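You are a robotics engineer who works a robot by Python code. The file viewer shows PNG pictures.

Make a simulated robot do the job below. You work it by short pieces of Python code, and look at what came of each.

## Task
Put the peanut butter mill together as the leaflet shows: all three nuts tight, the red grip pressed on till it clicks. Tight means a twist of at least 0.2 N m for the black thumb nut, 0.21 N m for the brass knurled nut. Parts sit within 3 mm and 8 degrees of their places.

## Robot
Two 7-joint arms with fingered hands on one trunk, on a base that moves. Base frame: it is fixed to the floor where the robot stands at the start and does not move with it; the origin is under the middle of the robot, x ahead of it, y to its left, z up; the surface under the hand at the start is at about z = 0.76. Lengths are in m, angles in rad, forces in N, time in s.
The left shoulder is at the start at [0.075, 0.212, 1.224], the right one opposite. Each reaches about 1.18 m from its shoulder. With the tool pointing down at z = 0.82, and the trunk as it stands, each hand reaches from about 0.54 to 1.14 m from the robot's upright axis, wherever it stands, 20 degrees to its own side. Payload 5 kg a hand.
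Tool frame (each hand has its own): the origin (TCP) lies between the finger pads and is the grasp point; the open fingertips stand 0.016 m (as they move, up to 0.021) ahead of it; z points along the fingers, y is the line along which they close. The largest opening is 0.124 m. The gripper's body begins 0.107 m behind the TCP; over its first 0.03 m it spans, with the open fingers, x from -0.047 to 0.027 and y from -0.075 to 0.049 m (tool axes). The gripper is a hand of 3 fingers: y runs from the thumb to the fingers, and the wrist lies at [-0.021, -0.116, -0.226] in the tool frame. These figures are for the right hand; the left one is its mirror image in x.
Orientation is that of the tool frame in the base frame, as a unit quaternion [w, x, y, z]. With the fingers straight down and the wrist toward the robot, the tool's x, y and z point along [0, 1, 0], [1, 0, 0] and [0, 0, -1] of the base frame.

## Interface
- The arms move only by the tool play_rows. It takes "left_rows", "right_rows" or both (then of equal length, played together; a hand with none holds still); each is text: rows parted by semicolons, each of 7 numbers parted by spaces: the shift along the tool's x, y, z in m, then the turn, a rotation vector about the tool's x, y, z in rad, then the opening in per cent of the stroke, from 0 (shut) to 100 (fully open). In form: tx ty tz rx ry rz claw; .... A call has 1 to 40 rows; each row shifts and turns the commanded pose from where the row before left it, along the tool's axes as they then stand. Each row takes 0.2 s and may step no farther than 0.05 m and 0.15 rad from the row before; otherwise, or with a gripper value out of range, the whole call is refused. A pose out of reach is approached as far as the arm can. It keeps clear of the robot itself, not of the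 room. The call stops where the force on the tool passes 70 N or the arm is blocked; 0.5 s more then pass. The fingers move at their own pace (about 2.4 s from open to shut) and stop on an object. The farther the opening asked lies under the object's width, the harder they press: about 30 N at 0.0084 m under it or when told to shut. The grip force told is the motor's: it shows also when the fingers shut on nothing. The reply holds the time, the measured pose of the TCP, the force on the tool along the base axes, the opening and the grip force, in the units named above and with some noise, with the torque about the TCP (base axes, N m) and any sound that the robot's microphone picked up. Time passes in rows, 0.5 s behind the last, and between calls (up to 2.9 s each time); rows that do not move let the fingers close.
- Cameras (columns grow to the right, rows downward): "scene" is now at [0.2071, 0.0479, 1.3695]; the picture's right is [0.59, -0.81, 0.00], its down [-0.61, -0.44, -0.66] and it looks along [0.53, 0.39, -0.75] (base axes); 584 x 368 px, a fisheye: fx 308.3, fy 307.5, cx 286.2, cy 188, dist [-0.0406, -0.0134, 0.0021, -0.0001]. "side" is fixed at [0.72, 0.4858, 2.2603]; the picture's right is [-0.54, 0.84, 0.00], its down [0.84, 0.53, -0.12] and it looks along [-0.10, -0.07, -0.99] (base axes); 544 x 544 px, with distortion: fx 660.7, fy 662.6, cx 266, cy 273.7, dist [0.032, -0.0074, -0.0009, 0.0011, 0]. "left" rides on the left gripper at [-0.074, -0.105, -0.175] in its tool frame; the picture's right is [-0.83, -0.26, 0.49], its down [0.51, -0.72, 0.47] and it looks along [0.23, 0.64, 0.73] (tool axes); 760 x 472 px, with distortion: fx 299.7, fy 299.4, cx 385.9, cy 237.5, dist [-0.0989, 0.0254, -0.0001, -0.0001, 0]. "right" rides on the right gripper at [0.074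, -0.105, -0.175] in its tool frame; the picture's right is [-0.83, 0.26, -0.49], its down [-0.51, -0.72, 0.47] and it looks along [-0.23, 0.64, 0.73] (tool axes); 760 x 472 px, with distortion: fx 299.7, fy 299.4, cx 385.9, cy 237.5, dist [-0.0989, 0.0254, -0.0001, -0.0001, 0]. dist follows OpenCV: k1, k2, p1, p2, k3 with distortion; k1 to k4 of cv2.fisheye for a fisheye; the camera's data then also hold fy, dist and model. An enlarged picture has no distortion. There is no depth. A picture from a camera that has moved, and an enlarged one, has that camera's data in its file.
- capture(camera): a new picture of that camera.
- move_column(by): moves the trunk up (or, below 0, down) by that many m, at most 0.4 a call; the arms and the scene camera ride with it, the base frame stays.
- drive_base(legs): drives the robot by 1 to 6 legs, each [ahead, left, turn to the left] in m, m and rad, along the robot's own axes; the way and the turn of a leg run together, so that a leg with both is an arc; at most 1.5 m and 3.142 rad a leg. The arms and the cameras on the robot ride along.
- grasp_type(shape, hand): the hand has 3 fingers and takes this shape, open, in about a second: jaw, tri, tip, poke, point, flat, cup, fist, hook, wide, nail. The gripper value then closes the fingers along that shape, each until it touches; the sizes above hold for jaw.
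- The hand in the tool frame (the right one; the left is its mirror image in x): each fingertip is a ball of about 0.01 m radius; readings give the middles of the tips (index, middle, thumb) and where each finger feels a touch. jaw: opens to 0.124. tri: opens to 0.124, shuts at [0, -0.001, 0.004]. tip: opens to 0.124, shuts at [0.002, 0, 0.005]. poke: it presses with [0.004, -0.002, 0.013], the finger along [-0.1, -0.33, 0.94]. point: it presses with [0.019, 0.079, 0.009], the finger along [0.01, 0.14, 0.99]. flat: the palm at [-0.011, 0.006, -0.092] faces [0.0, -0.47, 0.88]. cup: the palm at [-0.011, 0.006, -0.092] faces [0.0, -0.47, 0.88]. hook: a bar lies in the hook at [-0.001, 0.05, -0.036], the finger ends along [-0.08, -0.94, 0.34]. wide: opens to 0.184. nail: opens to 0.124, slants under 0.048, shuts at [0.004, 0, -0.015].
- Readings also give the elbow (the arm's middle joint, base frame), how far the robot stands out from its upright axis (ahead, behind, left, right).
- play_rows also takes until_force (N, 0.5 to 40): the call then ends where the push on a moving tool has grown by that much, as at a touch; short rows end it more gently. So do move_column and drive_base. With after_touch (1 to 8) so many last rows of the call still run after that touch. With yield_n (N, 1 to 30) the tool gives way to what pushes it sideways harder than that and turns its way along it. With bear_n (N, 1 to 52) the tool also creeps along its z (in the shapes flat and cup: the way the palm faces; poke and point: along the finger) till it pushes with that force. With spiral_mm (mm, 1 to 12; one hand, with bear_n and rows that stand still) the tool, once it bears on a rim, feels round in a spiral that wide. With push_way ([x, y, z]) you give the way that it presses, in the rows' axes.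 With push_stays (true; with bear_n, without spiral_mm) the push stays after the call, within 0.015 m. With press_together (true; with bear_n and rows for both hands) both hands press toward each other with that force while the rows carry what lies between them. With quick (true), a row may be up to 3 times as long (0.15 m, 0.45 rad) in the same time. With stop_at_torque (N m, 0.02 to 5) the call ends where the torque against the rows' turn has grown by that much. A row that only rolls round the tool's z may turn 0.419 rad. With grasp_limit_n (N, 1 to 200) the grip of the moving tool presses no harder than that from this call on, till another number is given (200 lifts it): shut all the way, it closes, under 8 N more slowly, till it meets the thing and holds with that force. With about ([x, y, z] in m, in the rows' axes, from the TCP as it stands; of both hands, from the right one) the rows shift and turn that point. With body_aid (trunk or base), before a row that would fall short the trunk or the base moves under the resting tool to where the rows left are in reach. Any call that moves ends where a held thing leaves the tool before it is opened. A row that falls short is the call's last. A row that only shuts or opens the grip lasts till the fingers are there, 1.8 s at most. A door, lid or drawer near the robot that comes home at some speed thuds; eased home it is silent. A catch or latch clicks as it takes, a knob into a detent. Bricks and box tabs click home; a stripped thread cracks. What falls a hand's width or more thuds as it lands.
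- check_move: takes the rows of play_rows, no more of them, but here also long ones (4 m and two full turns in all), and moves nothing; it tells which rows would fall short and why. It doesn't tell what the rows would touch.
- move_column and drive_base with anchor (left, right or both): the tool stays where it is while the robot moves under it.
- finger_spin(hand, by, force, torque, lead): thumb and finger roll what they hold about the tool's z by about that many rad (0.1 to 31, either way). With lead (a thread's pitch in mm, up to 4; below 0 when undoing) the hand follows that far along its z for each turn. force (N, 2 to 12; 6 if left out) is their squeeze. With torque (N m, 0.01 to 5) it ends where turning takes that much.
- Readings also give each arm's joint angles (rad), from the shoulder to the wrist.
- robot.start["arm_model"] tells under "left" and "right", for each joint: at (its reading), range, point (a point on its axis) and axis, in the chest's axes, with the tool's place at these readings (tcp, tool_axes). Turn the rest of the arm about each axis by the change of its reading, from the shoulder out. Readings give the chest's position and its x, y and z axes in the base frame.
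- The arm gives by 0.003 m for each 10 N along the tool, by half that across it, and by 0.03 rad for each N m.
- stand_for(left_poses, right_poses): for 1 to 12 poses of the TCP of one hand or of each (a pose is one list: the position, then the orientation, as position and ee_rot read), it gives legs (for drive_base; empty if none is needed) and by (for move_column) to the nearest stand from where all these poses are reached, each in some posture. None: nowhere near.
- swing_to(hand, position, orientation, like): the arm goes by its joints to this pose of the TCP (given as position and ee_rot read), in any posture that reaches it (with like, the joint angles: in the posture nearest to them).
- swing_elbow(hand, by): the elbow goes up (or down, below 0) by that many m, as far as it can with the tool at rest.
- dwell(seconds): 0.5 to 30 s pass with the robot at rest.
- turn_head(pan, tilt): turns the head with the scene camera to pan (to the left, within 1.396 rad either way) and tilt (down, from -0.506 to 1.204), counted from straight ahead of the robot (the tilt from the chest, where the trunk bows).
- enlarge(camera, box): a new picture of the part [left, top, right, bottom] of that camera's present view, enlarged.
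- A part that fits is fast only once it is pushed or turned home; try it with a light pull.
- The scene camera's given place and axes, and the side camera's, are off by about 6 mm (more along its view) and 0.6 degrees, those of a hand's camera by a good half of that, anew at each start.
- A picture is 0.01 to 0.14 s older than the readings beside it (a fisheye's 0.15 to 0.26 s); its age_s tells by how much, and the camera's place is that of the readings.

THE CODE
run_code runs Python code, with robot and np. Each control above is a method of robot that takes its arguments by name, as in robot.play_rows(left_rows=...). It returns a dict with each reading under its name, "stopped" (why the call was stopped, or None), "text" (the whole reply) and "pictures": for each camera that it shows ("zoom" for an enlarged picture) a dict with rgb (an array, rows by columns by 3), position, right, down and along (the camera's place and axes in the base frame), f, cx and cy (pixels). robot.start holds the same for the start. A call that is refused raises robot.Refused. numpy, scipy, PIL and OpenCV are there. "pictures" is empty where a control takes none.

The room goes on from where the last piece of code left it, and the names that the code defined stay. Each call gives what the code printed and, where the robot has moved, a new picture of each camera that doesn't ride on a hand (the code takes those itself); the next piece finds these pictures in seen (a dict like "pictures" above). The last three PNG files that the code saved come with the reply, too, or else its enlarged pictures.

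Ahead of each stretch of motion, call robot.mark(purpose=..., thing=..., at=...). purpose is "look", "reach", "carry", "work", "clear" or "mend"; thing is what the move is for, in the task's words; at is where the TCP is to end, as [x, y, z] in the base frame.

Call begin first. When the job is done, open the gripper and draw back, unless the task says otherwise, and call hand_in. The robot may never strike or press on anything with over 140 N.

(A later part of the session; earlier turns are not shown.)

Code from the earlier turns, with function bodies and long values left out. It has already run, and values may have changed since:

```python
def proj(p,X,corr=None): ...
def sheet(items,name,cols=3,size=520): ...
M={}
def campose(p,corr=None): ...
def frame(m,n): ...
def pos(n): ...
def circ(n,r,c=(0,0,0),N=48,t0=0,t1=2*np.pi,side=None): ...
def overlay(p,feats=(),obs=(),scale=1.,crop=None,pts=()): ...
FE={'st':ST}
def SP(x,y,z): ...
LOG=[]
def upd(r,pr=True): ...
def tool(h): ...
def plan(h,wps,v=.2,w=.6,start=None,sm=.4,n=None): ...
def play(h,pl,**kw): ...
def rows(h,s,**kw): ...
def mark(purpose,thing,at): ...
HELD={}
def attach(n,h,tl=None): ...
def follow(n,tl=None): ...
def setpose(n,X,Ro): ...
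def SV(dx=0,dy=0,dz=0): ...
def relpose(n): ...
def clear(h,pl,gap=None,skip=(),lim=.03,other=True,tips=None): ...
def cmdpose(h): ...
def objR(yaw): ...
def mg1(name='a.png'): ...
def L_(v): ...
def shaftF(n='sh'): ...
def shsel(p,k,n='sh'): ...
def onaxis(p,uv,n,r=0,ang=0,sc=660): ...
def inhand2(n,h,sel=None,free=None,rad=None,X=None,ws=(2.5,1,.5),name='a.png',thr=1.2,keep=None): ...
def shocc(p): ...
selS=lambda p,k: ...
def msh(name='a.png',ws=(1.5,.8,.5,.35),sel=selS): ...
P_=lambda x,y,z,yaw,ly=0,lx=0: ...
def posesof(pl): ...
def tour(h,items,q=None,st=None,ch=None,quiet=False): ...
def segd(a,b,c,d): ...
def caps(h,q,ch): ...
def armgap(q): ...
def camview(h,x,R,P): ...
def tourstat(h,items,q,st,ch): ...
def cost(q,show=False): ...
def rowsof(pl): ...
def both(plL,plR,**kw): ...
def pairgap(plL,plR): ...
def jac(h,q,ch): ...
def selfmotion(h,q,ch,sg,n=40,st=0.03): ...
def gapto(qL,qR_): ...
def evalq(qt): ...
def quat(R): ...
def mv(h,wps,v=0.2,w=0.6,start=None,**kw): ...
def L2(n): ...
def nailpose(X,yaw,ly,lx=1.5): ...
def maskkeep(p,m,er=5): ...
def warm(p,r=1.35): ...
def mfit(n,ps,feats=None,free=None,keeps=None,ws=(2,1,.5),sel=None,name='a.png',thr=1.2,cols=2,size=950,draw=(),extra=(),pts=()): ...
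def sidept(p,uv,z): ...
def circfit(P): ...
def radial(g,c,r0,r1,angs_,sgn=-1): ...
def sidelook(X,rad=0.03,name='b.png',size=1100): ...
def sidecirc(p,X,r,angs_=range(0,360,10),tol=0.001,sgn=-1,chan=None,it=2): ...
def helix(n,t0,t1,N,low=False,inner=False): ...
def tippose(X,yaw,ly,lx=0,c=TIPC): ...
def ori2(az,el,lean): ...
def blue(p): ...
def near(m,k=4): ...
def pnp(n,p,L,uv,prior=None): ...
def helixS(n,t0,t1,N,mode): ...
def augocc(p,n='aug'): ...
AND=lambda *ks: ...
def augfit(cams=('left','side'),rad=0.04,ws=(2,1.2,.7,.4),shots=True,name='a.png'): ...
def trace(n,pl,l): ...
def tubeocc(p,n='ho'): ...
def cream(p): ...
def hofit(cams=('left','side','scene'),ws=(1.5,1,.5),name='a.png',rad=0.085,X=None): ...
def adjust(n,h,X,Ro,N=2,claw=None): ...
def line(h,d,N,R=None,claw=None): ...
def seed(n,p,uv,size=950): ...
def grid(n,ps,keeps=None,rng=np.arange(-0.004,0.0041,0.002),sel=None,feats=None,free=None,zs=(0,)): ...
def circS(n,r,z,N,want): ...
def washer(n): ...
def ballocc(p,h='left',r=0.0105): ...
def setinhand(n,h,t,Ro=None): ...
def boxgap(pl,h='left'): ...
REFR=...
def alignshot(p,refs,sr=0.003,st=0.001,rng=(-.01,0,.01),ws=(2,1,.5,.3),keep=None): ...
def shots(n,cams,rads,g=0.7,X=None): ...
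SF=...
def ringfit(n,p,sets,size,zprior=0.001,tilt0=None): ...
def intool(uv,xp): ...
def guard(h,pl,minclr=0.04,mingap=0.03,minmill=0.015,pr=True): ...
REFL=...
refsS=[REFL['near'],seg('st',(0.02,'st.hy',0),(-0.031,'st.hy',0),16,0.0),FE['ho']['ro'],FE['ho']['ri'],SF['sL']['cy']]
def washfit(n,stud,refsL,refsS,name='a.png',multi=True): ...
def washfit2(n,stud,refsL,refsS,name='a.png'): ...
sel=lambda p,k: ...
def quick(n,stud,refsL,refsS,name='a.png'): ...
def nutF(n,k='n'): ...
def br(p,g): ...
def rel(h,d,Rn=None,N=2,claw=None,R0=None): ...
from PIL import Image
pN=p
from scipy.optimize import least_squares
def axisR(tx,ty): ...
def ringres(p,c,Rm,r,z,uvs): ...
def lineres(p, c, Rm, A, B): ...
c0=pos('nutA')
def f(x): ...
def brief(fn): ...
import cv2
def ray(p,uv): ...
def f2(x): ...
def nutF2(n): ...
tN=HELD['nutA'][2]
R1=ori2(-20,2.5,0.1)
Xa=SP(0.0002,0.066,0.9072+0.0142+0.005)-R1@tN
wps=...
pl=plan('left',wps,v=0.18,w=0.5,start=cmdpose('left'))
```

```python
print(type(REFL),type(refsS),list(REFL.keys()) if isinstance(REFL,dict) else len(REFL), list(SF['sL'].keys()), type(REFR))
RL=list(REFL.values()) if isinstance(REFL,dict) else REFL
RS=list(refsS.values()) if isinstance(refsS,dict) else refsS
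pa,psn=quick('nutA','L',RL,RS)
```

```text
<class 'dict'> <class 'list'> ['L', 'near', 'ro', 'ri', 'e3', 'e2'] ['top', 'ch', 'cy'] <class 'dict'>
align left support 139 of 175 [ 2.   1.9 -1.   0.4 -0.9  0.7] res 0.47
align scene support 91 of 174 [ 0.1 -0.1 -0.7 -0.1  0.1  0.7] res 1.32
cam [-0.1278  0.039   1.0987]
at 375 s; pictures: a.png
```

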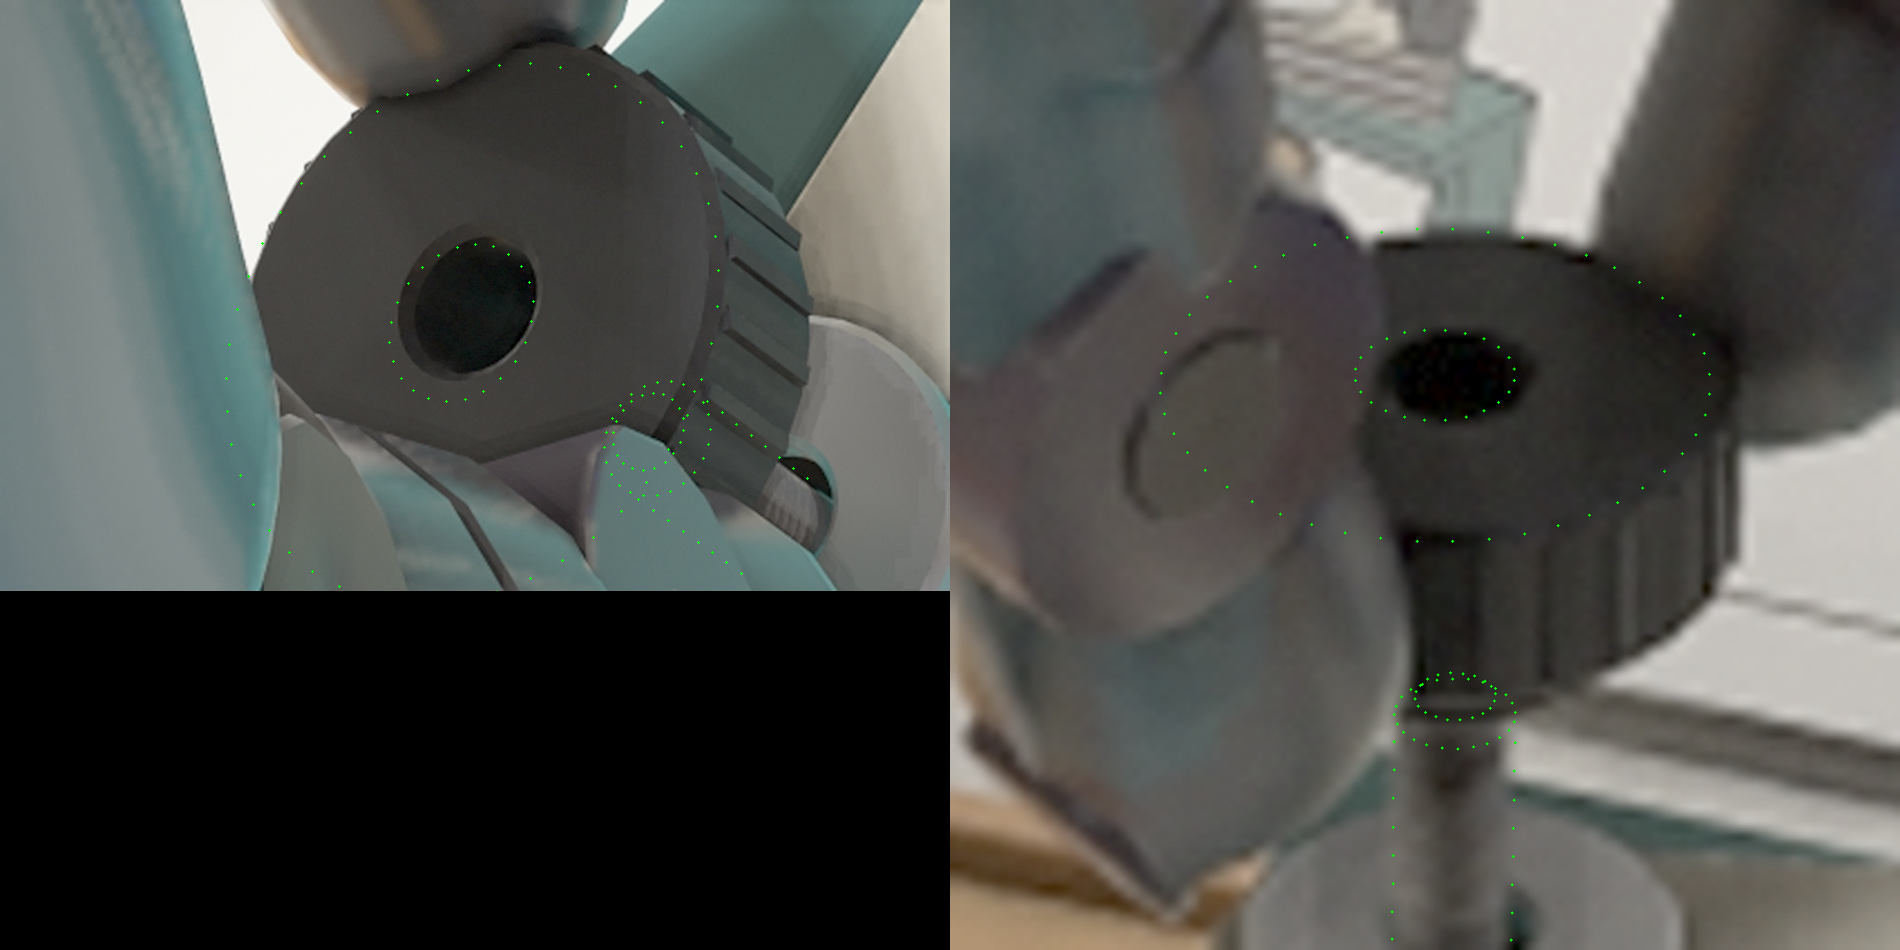

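```python
def nutfit(n,pa,psn,boreL,rimL,boreS_c,dS=0.0,prior=0.001):
    """boreL,rimL: px in pa (raw); boreS_c: px in psn (raw) of bore centre"""
    c0=pos(n); R0=frame(M,n)[0]
    def f(x):
        c=c0+x[:3]*1e-3; Rm=axisR(x[3],x[4])@R0
        u=proj(psn,c[None])[0]
        return np.r_[ringres(pa,c,Rm,0.0039,0,boreL),ringres(pa,c,Rm,0.0134,-0.0005,rimL),(u-np.array(boreS_c))*[8,3],x[3]/0.02,x[4]/0.02]
    s=least_squares(f,np.zeros(5),x_scale=[1,1,1,.05,.05],jac='3-point')
    print(np.round(s.x,3),np.round(s.fun,1))
    setpose(n,c0+s.x[:3]*1e-3,axisR(s.x[3],s.x[4])@R0); relpose(n)
c=proj(psn,pos('nutA')[None])[0]; ox,oy=int(c[0]-65),int(c[1]-50)
bS=np.array([(1455+4-950+0.5)/7-0.5+ox,(375+0.5)/7-0.5+oy])
boreL=(np.array([(480,222),(440,236),(410,270),(398,315),(410,358),(450,381),(497,368),(530,330),(540,285),(520,238)])+0.5)/1.25-0.5
rimL=(np.array([(620,66),(670,108),(708,170),(726,245),(722,320),(700,385),(672,432),(325,147),(290,196),(262,255)])+0.5)/1.25-0.5
nutfit('nutA',pa,psn,boreL,rimL,bS)
X,R=tool('left'); print('in tool',R.T@(pos('nutA')-X))
fs=list(FE['nutA'].values())+list(SF['sL'].values())
sheet([overlay(pa,fs,[],1.25),overlay(psn,fs,[],7.0,[ox,oy,ox+130,oy+130])],'a.png',2,950)
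```

```text
[ 3.459  0.905 -3.996  0.01  -0.022] [ -0.5   1.2   2.1   3.1   5.1   5.2   2.9   0.2  -2.4  -3.5   0.1  -1.8  -1.3   0.8   2.6   1.9   0.1  -1.3  -1.9  -2.1 -13.7   7.3   0.5  -1.1]
nutA at [0.0031 0.0665 0.9218] yaw -9.89 top leans (x,y) deg [-1.38  0.11]
in tool [0.0005 0.0007 0.006 ]
at 375 s; pictures: a.png
```

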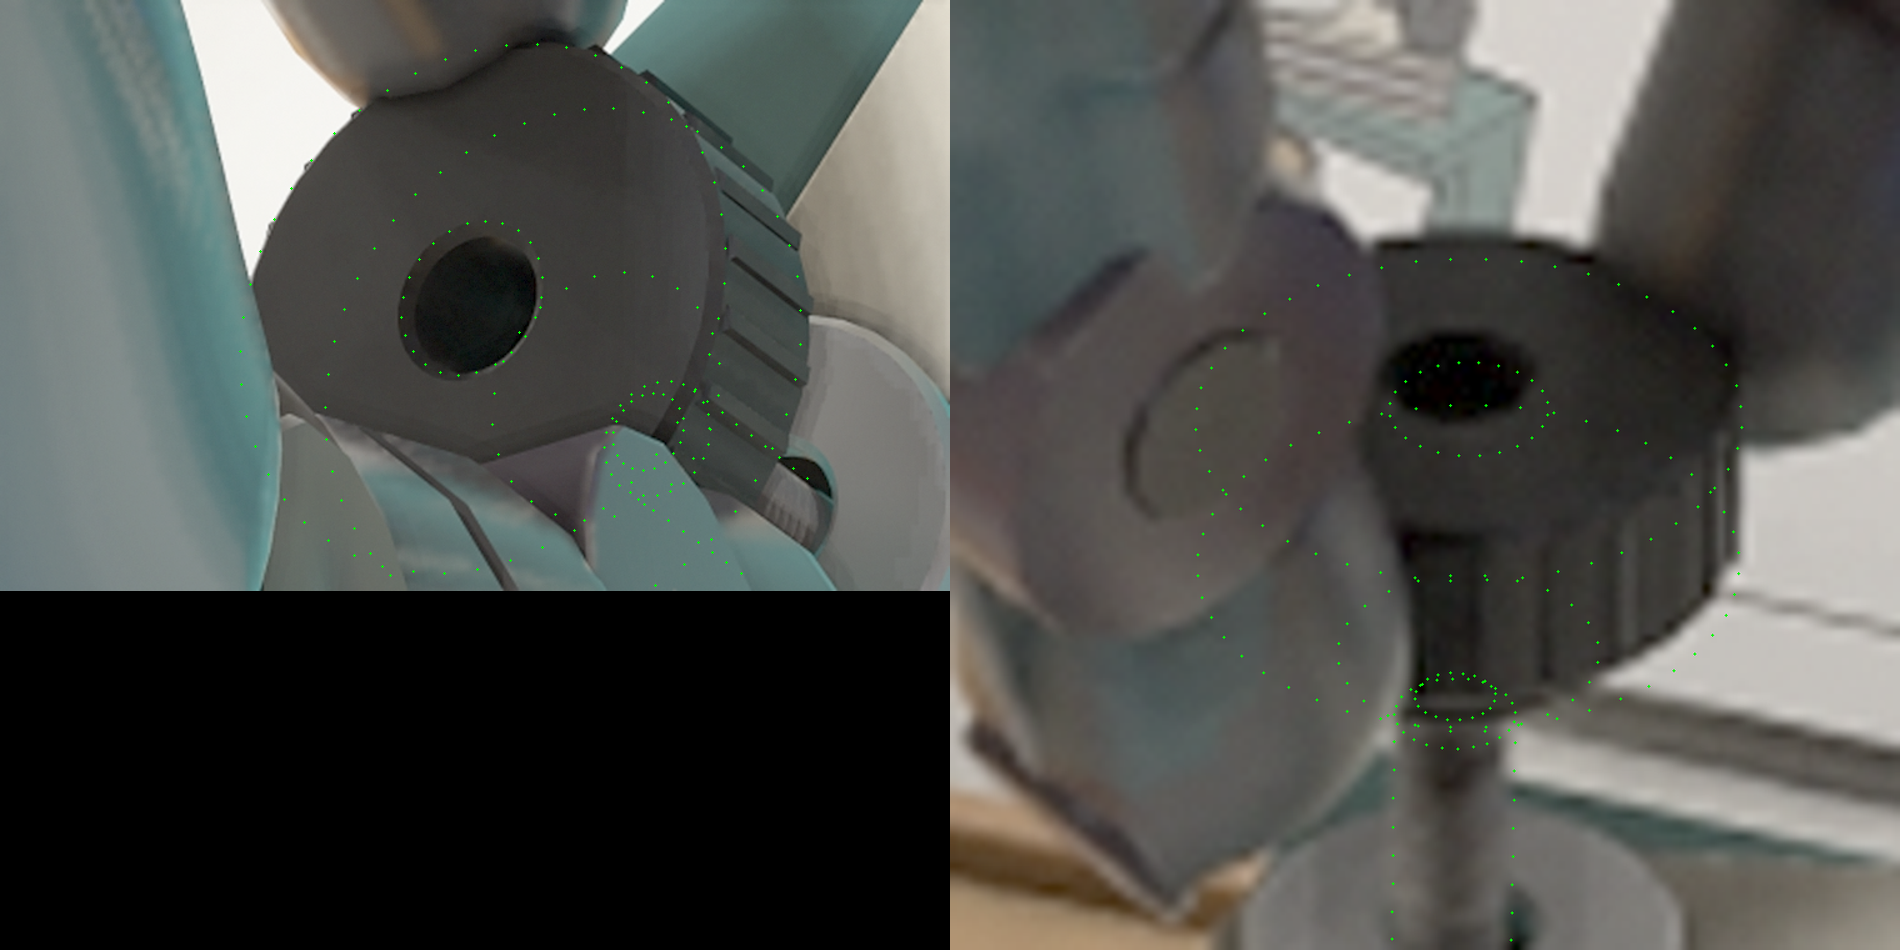

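```python
def camrel(p,tl):
    X_,R_=tl
    Rc=np.c_[p['right'],p['down'],p['along']]
    K=np.array([[p['f'],0,p['cx']],[0,p.get('fy',p['f']),p['cy']],[0,0,1.]])
    return R_.T@Rc,K
print({k:(np.shape(v) if hasattr(v,'shape') else v) for k,v in pN.items() if k not in('rgb',)})
print({k:(np.shape(v) if hasattr(v,'shape') else v) for k,v in pa.items() if k not in('rgb',)})
raw=robot.capture(camera='left')['pictures']['left']
print([ (k,raw[k]) for k in raw if k!='rgb'])
print(len(LOG), LOG[-1].keys() if isinstance(LOG[-1],dict) else type(LOG[-1]))
```

```text
{'position': (3,), 'right': (3,), 'down': (3,), 'along': (3,), 'f': 2243.3, 'cx': 352.6, 'cy': -236.1, 'age_s': 0.122, 'cam': 'left', '_R': (3, 3), 'shot': 'left@174', 'occ': (330, 4)}
{'position': (3,), 'right': (3,), 'down': (3,), 'along': (3,), 'f': 3574.0, 'cx': 331.0, 'cy': -496.3, 'age_s': 0.123, 'cam': 'left', '_R': (3, 3), 'shot': 'left@t375.4', 'occ': (330, 4)}
[('position', array([0.4651, 0.3957, 1.0988])), ('right', array([-0.1921, -0.8455, -0.4982])), ('down', array([-0.7298,  0.4625, -0.5035])), ('along', array([ 0.6561,  0.2669, -0.7059])), ('f', 299.7), ('cx', 385.9), ('cy', 237.5), ('fy', 299.4), ('dist', array([-0.0989,  0.0254, -0.0001, -0.0001,  0.    ])), ('model', 'radial'), ('age_s', 0.123)]
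157 dict_keys(['stopped', 'text', 't', 'left_position', 'left_ee_rot', 'left_contact_force', 'left_ft_torque', 'left_finger_gap', 'left_grasp_force', 'left_shape', 'left_fingertips', 'left_touch', 'left_joint angles', 'left_elbow', 'right_position', 'right_ee_rot', 'right_contact_force', 'right_ft_torque', 'right_finger_gap', 'right_grasp_force', 'right_shape', 'right_fingertips', 'right_joint angles', 'right_elbow', "left joints allow a turn about the tool's z of", 'trunk travel left (down, up)', 'robot x, y, heading', 'stands out', 'chest position', 'chest axes', 'head pan, tilt', 'stops so far'])
at 375 s; pictures: none, as the robot has not moved
```

```python
def warp(po,pn):
    s=pn['f']/po['f']
    A=np.array([[s,0,pn['cx']-s*po['cx']],[0,s,pn['cy']-s*po['cy']]])
    return cv2.warpAffine(np.asarray(po['rgb']).astype(np.uint8),A,(pn['rgb'].shape[1],pn['rgb'].shape[0]),flags=cv2.INTER_CUBIC)
def gray(a,g=0.5): return (255*(np.asarray(a).astype(float).mean(2)/255)**g)
a=gray(warp(br(pN,1.0),pa),0.5); b=gray(pa['rgb'],0.83)
def nrm(x): 
    lo,hi=np.percentile(x[150:330,280:480],[2,98]); return np.clip((x-lo)/(hi-lo)*150+30,0,255)
im=np.stack([nrm(a),nrm(b),nrm(b)],2).astype(np.uint8)
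Image.fromarray(im).resize((1520,944),Image.LANCZOS).save('a.png')
```

```text
at 375 s; pictures: a.png
```

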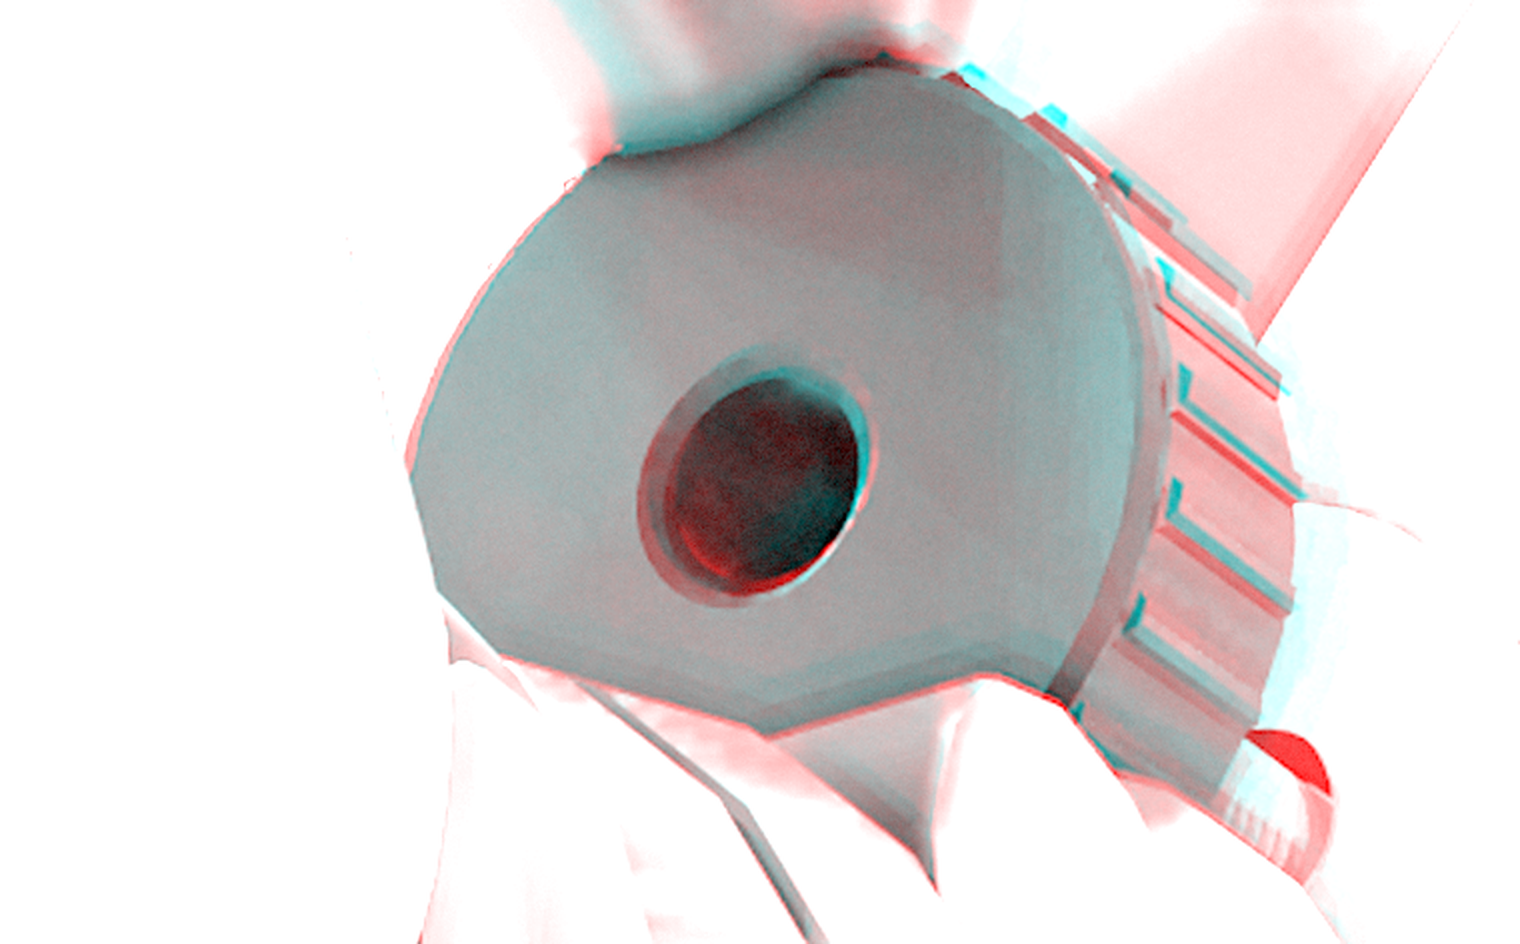

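```python
cN=c0+np.array([0.672,-0.394,0.313])*1e-3
DN=np.linalg.norm(cN-campose(pN)[1]); print(DN)
def nutfit(n,pa,psn,boreL,rimL,boreS_c,D,sD=0.0003):
    c0=pos(n); R0=frame(M,n)[0]; C=campose(pa)[1]
    def f(x):
        c=c0+x[:3]*1e-3; Rm=axisR(x[3],x[4])@R0
        e=[] if psn is None else (proj(psn,c[None])[0]-np.array(boreS_c))*[2,1]
        return np.r_[ringres(pa,c,Rm,0.0039*x[5],0,boreL),ringres(pa,c,Rm,0.0134*x[6],-0.0005,rimL),e,x[3]/0.01,x[4]/0.01,(np.linalg.norm(c-C)-D)/sD*3]
    s=least_squares(f,np.r_[np.zeros(5),1,1],x_scale=[1,1,1,.05,.05,.05,.05],jac='3-point')
    print(np.round(s.x,3),np.round(s.fun,1))
    setpose(n,c0+s.x[:3]*1e-3,axisR(s.x[3],s.x[4])@R0); relpose(n)
follow('nutA')
nutfit('nutA',pa,psn,boreL,rimL,bS,DN)
X,R=tool('left'); print('in tool',R.T@(pos('nutA')-X))
sheet([overlay(pa,fs,[],1.25),overlay(psn,fs,[],7.0,[ox,oy,ox+130,oy+130])],'a.png',2,950)
```

```text
0.21713734410827407
[ 1.057 -0.532 -0.353 -0.001 -0.007  1.007  0.992] [ 0.9  1.8  1.4  0.5  0.3  0.3  0.1 -0.8 -2.  -2.1  0.6 -1.4 -1.1  1.   2.7  1.6 -0.6  0.  -1.1 -2.1 -6.5 -2.1 -0.1 -0.7  0.5]
nutA at [0.0003 0.0661 0.9254] yaw -9.89 top leans (x,y) deg [-0.36  0.35]
in tool [-0.0008 -0.0016  0.0023]
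at 375 s; pictures: a.png
```

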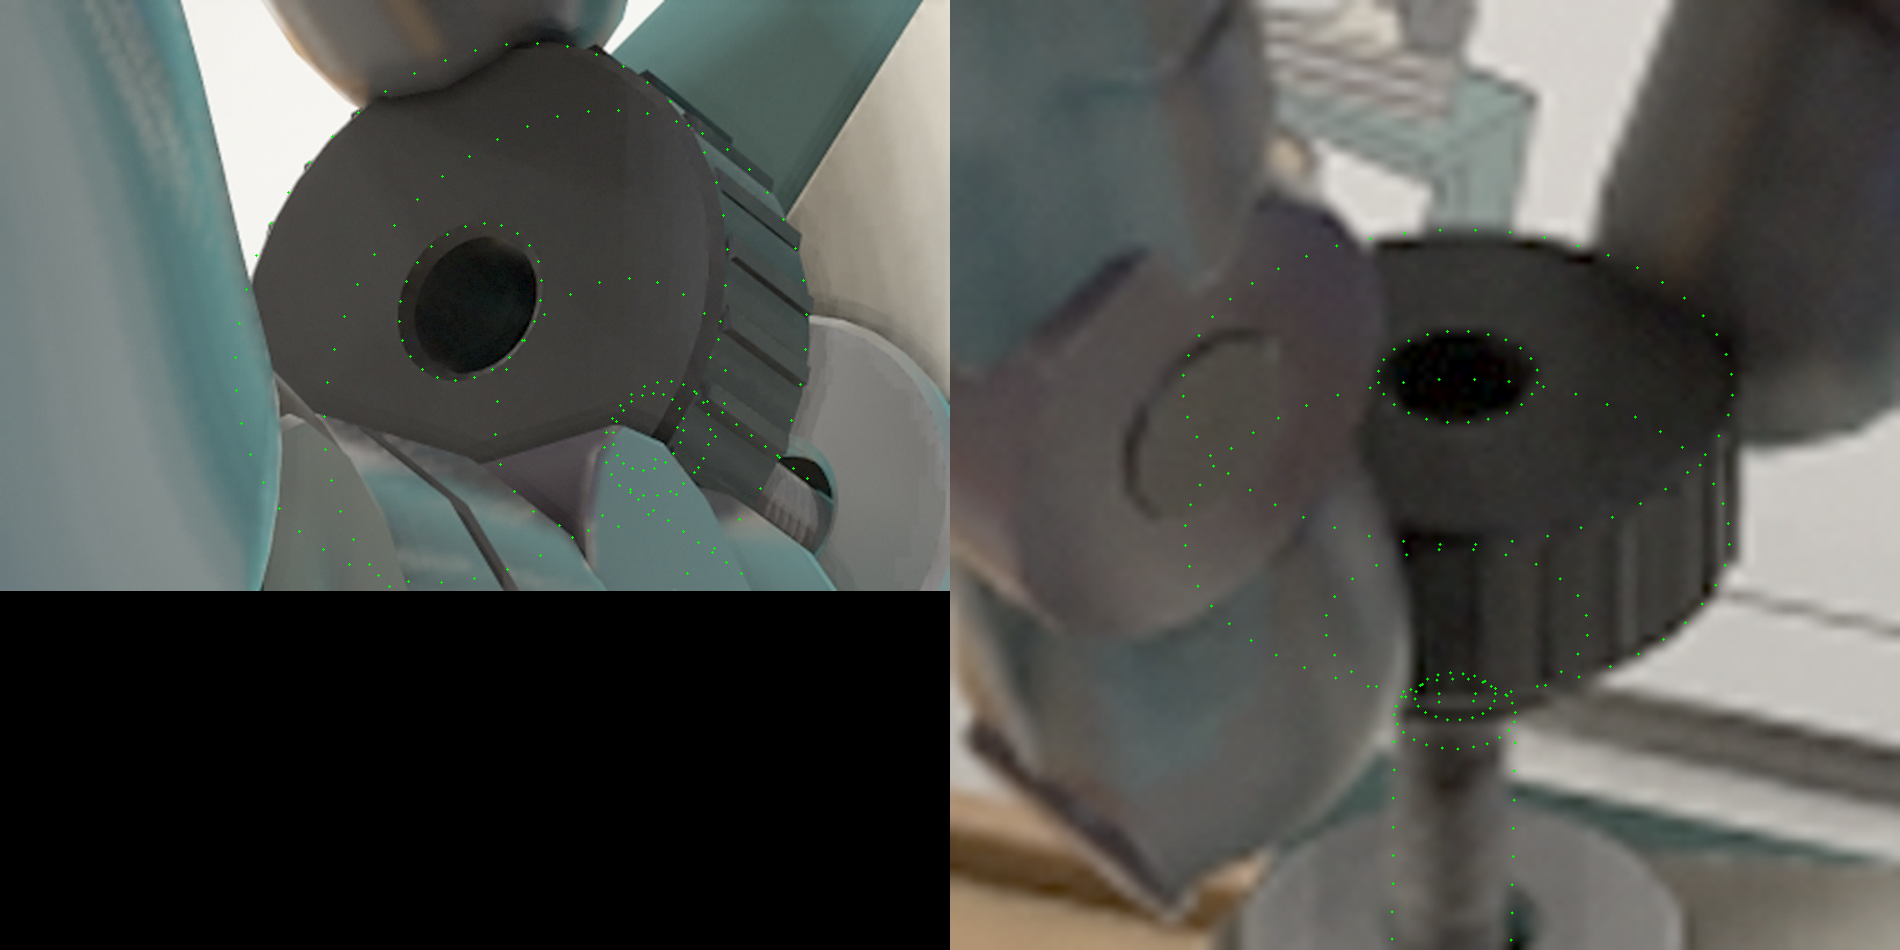

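```python
attach('nutA','left')
z0=tool('left')[0][2]
mark('carry','thumb nut',tool('left')[0]-np.array([0,0,0.007]))
r=rows('left','; '.join(rel('left',[0,0,-0.011],N=8)),until_force=2.5)
print('went',z0-tool('left')[0][2])
follow('nutA'); relpose('nutA')
pa,psn=quick('nutA','L',RL,RS)
```

```text
left t 377.4 at [0.0012 0.063  0.915 ] ang [-19.65   0.31   2.26] F [-0.4  0.7 -0.1] T [-0.01  0.    0.03] gap 0.0207 grip 4.5
   tips [[-0.0011, 0.0174, 0.0044], [0.0126, -0.003, -0.0678], [0.0014, -0.025, 0.0043]] q [1.014, 0.981, -0.342, 1.827, 0.892, -1.267, 0.349] elb [-0.45  0.37  1.  ] clr [0.125 0.586 0.225]
   ! left_touch: [[-0.0011, 0.0103, 0.0049], -, [0.0023, -0.0164, 0.0037]]
   ! left joints allow a turn about the tool's z of: [3.316, -1.222]
   ! stops so far: 1
went 0.012815086940317966
nutA at [-0.0005  0.0627  0.9126] yaw -9.85 top leans (x,y) deg [-0.31  0.36]
align left support 120 of 157 [ 2.1  0.8  0.  -2.3  0.6  0.5] res 0.54
align scene support 91 of 165 [-0.1 -0.  -1.8  0.   0.1  0.4] res 1.17
cam [-0.1279  0.0385  1.0867]
at 377 s; pictures: scene, side, a.png
```

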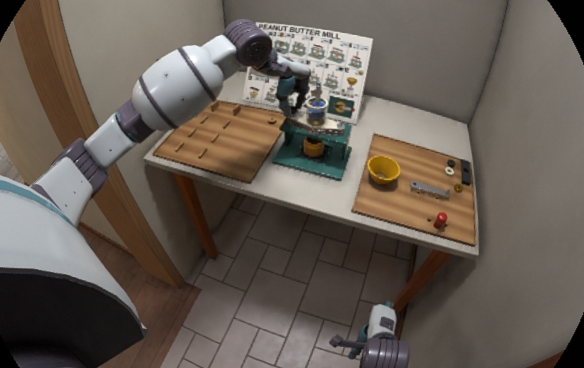

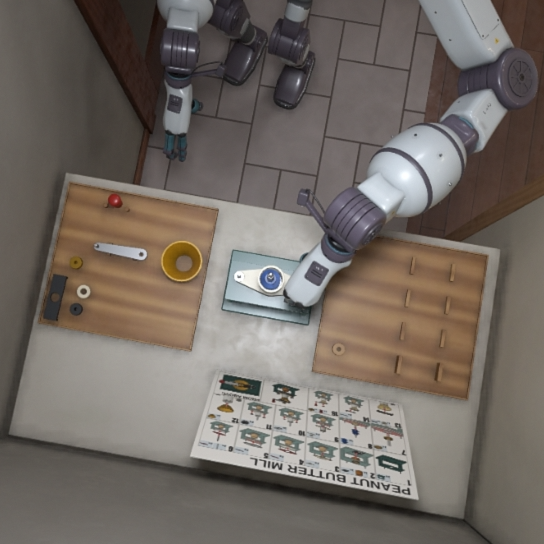

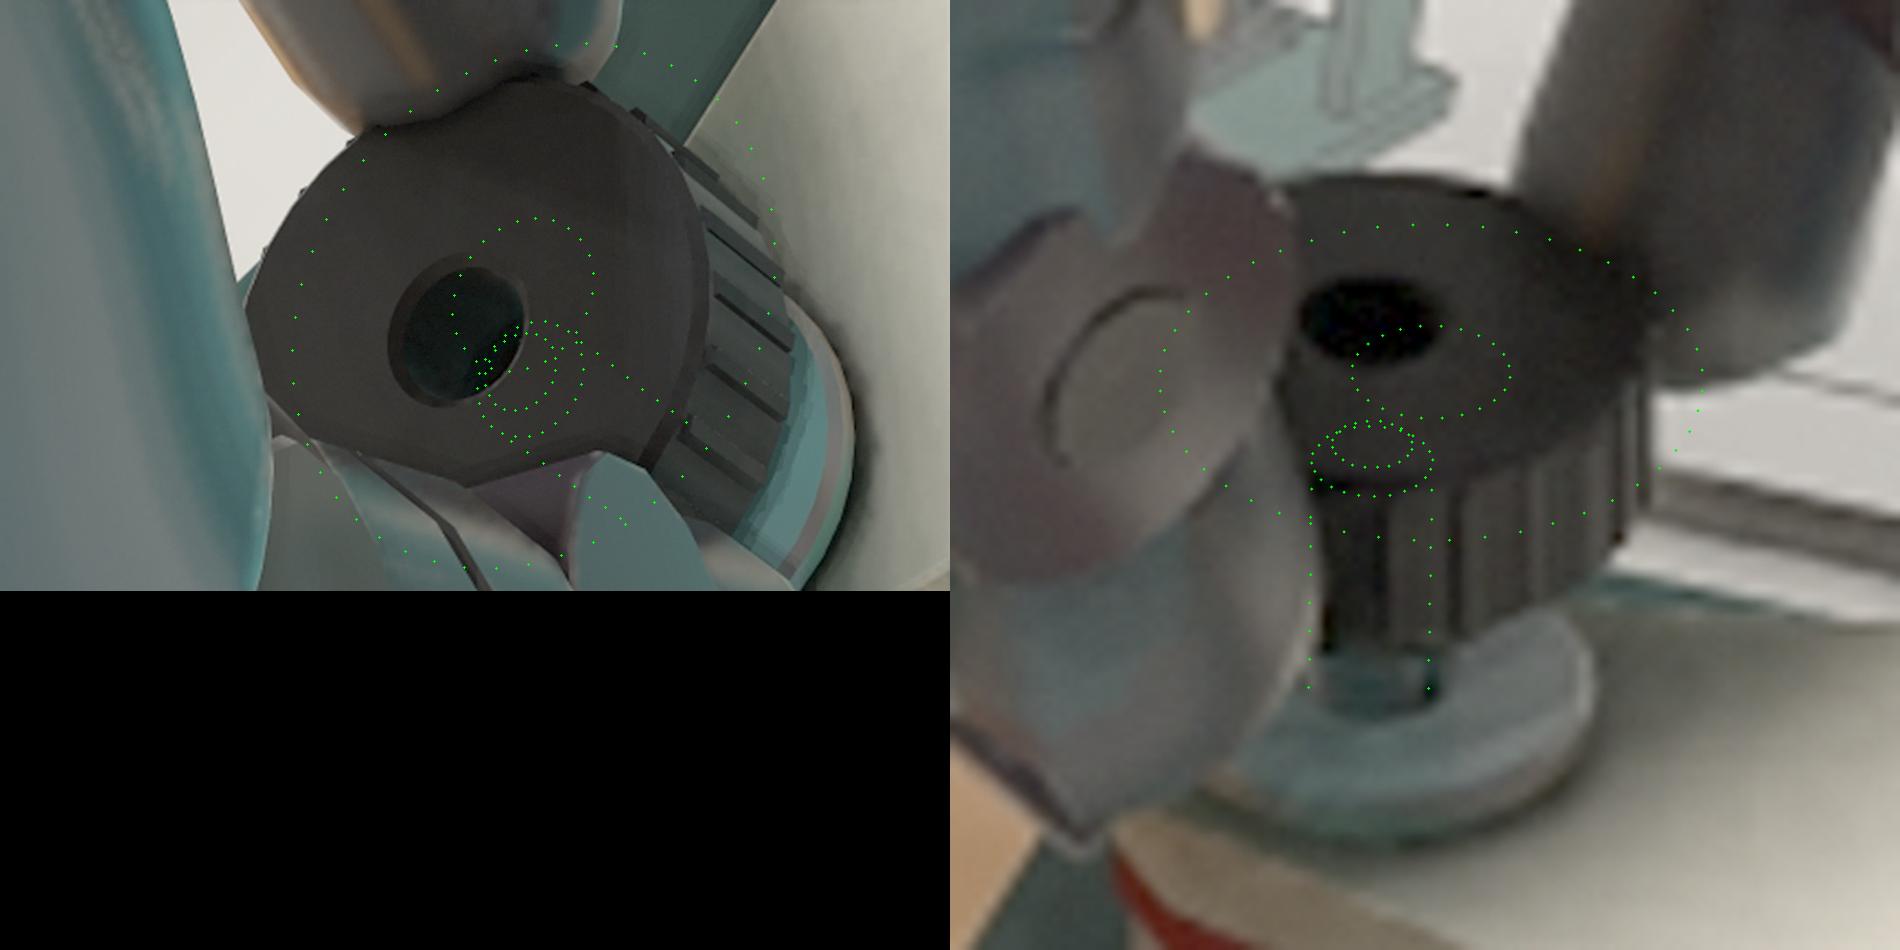

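```python
z0=tool('left')[0][2]
r=rows('left','; '.join(rel('left',[0,0,-0.006],N=6)),until_force=2.0)
print('went',z0-tool('left')[0][2])
def nutz(n,psn):
    pass
setpose('nutA',SP(0.0002,0.066,0.911),frame(M,'nutA')[0])
pa,psn=quick('nutA','L',RL,RS)
```

```text
left t 378.9 at [0.0008 0.0632 0.9145] ang [-19.66   0.32   2.24] F [-0.7  0.7 -0.5] T [-0.01  0.    0.01] gap 0.0227 grip 4.7
   tips [[-0.0024, 0.0179, 0.0042], [0.013, -0.0028, -0.0691], [0.001, -0.0244, 0.0043]] q [1.014, 0.981, -0.342, 1.827, 0.892, -1.267, 0.349] elb [-0.45  0.37  1.  ] clr [0.125 0.586 0.225]
   ! left_touch: [[-0.0013, 0.0106, 0.0034], -, [0.0022, -0.0163, 0.0033]]
   ! left joints allow a turn about the tool's z of: [3.316, -1.222]
   ! stops so far: 1
   ! stopped in row 5 (left hand): the force on the tool changed by as much as was asked; the commanded pose now lies on the row's line, as far along as the tool got
went 0.00045698732367327466
align left support 116 of 150 [ 2.1  1.3  0.  -1.6  1.2  1.3] res 0.54
align scene support 86 of 165 [-0.5 -0.1 -2.4  0.1  0.1  0.2] res 1.42
cam [-0.1284  0.0387  1.0851]
at 379 s; pictures: scene, side, a.png
```

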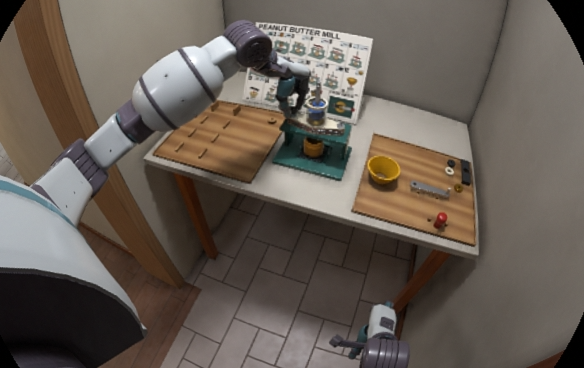

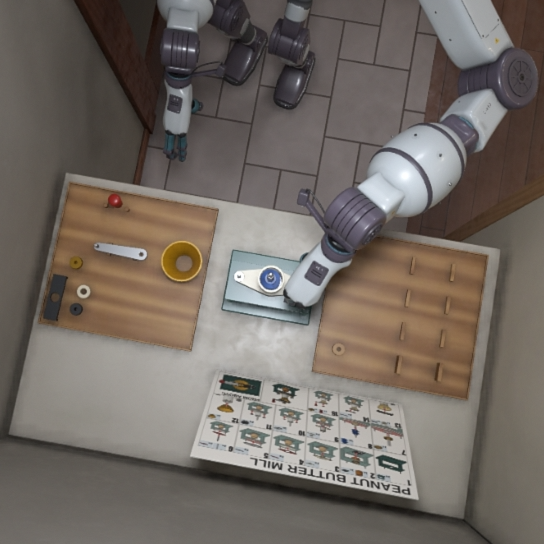

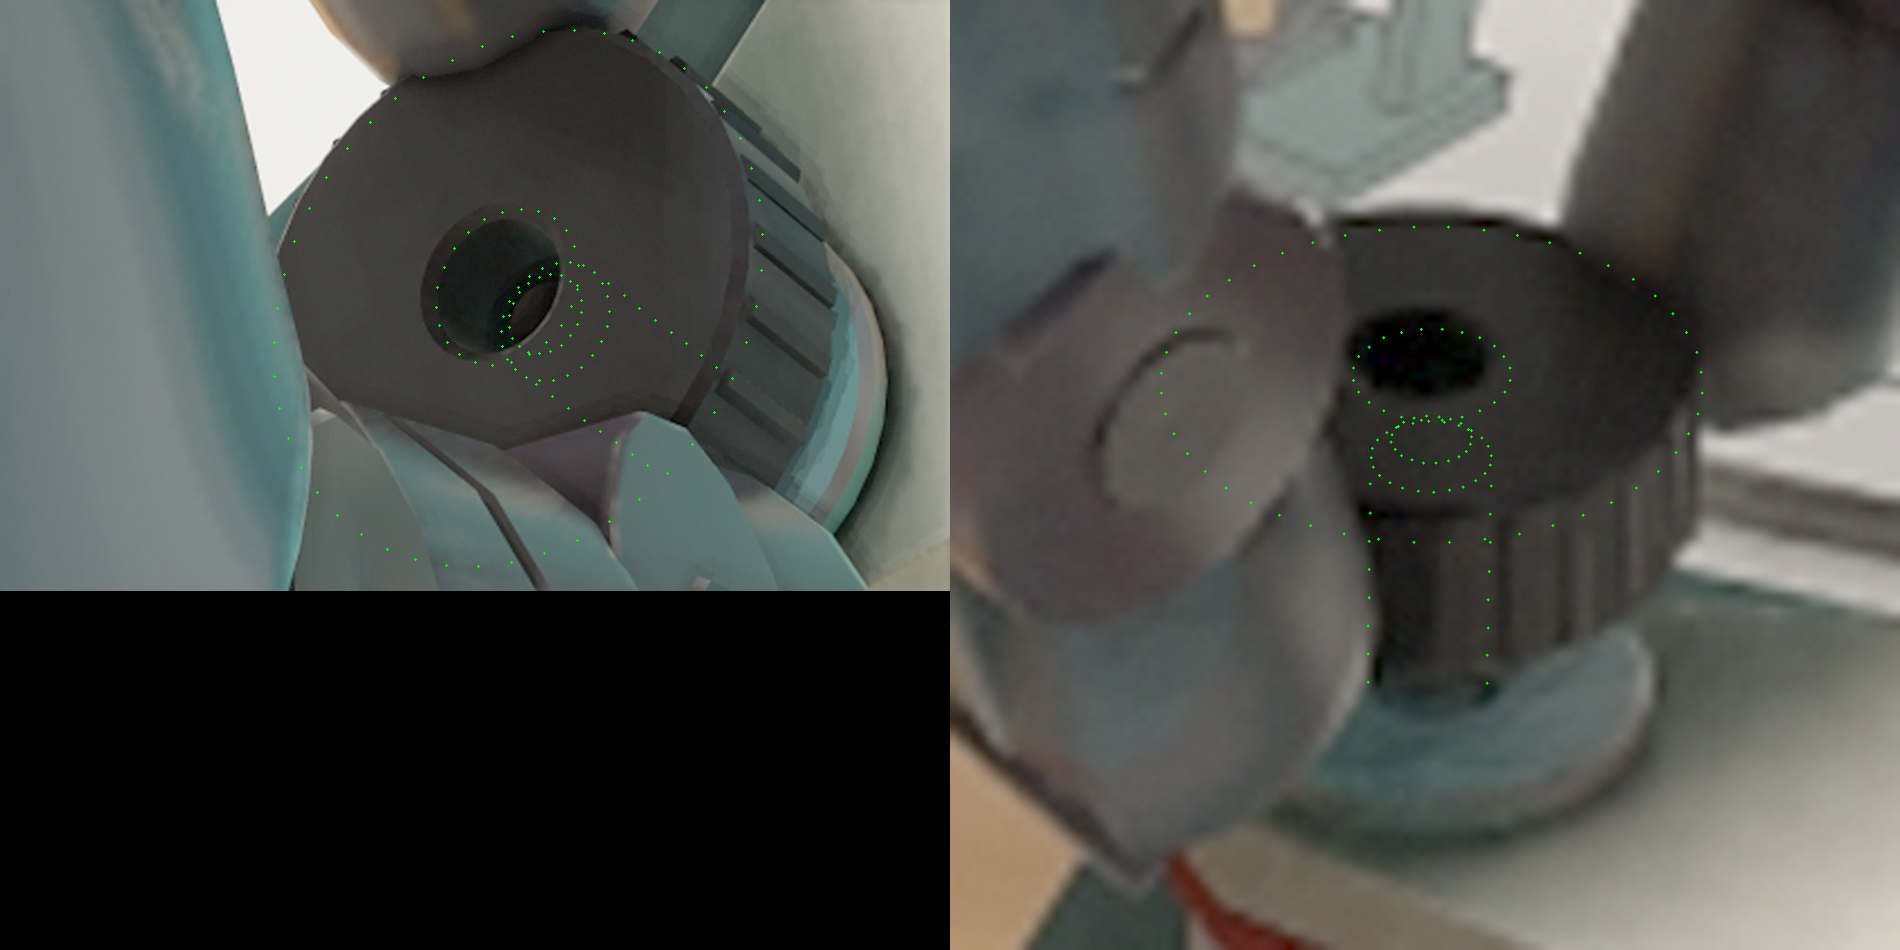

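```python
setpose('nutA',SP(0.0002,0.066,0.9122),frame(M,'nutA')[0])
X,R=tool('left')
mark('work','thumb nut',X-np.array([0,0,0.007]))
Rn=ori2(-19.7,0,0)
piv=np.array([0,-0.0027,0.004])
d=(R@piv-Rn@piv)+np.array([0,0,-0.0015])
r=rows('left','; '.join(['0 0 0 0 0 0 26']+rel('left',d,Rn,1,claw=26)))
r=robot.finger_spin(hand='left',by=18,force=6,torque=0.08,lead=1); upd(r)
print(r['text'].split('stops so far')[1]); print([k for k in r.keys()])
pa,psn=quick('nutA','L',RL,RS)
```

```text
left t 380.8 at [0.0021 0.0654 0.9128] ang [-20.24  -0.25   0.38] F [0.5 0.3 0.4] T [ 0.   -0.02 -0.02] gap 0.0336 grip 0.0
   tips [[-0.002, 0.0261, 0.0048], [0.013, -0.0063, -0.0587], [-0.0005, -0.0286, 0.0039]] q [1.044, 0.972, -0.361, 1.806, 0.902, -1.302, 0.328] elb [-0.44  0.37  1.  ] clr [0.126 0.583 0.224]
   ! left joints allow a turn about the tool's z of: [3.316, -1.222]
   ! stops so far: 1
t: 433.4
left_position: [0.5734, 0.4743, 0.9099]
left_ee_rot: [0.001, 0.688, 0.726, 0.003]
left_contact_force: [-0.9, -0.4, 0.7]
left_mean force: [-0.2, -0.04, 0.12]
left_ft_torque: [0.02, 0.02, 0.02]
left_finger_gap: 0.0162
left_grasp_force: 0.0
left_shape: tip
left_fingertips: [[-0.0125, 0.0186, 0.0064], [0.0126, -0.0032, -0.0578], [0.0115, -0.0254, 0.0037]]
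left_joint angles: [1.038, 0.97, -0.363, 1.805, 0.897, -1.3, 0.33]
left_elbow: [0.0464, 0.5762, 1.0011]
right_position: [0.352, 0.002, 0.5733]
right_ee_rot: [-0.037, 0.629, 0.776, 0.016]
right_contact_force: [-0.9, -0.7, -0.7]
right_mean force: [0.07, -0.06, -0.02]
right_ft_torque: [-0.03, 0.0, -0.02]
right_finger_gap: 0.1239
right_grasp_force: 0.1
right_shape: jaw
right_fingertips: [[0.0091, 0.0714, 0.0051], [-0.0162, 0.0721, 0.0054], [-0.0001, -0.0728, 0.0023]]
right_joint angles: [0.185, 0.051, -0.389, 2.053, -0.199, -1.129, 0.346]
right_elbow: [-0.1331, -0.2756, 0.7571]
trunk travel left (down, up): [-0.418, 0.145]
robot x, y, heading: [-0.1234, -0.0494, 0.139]
stands out: [0.815, 0.264, 0.694, 0.301]
chest position: [-0.0666, -0.0426, 1.2323]
chest axes: [[0.8716, 0.1186, -0.4756], [-0.1349, 0.9909, -0.0001], [0.4713, 0.0642, 0.8796]]
head pan, tilt: [0.627, 0.853]
stops so far: 1
fingers rolled: 16.93
strokes: 25
stopped: the twist at the wrist rose to the torque asked for
: 1
fingers rolled: 16.93
strokes: 25
stopped: the twist at the wrist rose to the torque asked for
['stopped', 'text', 't', 'left_position', 'left_ee_rot', 'left_contact_force', 'left_mean force', 'left_ft_torque', 'left_finger_gap', 'left_grasp_force', 'left_shape', 'left_fingertips', 'left_joint angles', 'left_elbow', 'right_position', 'right_ee_rot', 'right_contact_force', 'right_mean force', 'right_ft_torque', 'right_finger_gap', 'right_grasp_force', 'right_shape', 'right_fingertips', 'right_joint angles', 'right_elbow', 'trunk travel left (down, up)', 'robot x, y, heading', 'stands out', 'chest position', 'chest axes', 'head pan, tilt', 'stops so far', 'fingers rolled', 'strokes', 'pictures']
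align left support 108 of 154 [ 1.2  1.9 -0.3 -0.2 -0.2  1. ] res 0.81
align scene support 95 of 167 [-0.1 -0.3 -0.8  0.1  0.1  0.4] res 1.27
cam [-0.1225  0.0361  1.0835]
at 434 s; pictures: scene, side, a.png
```

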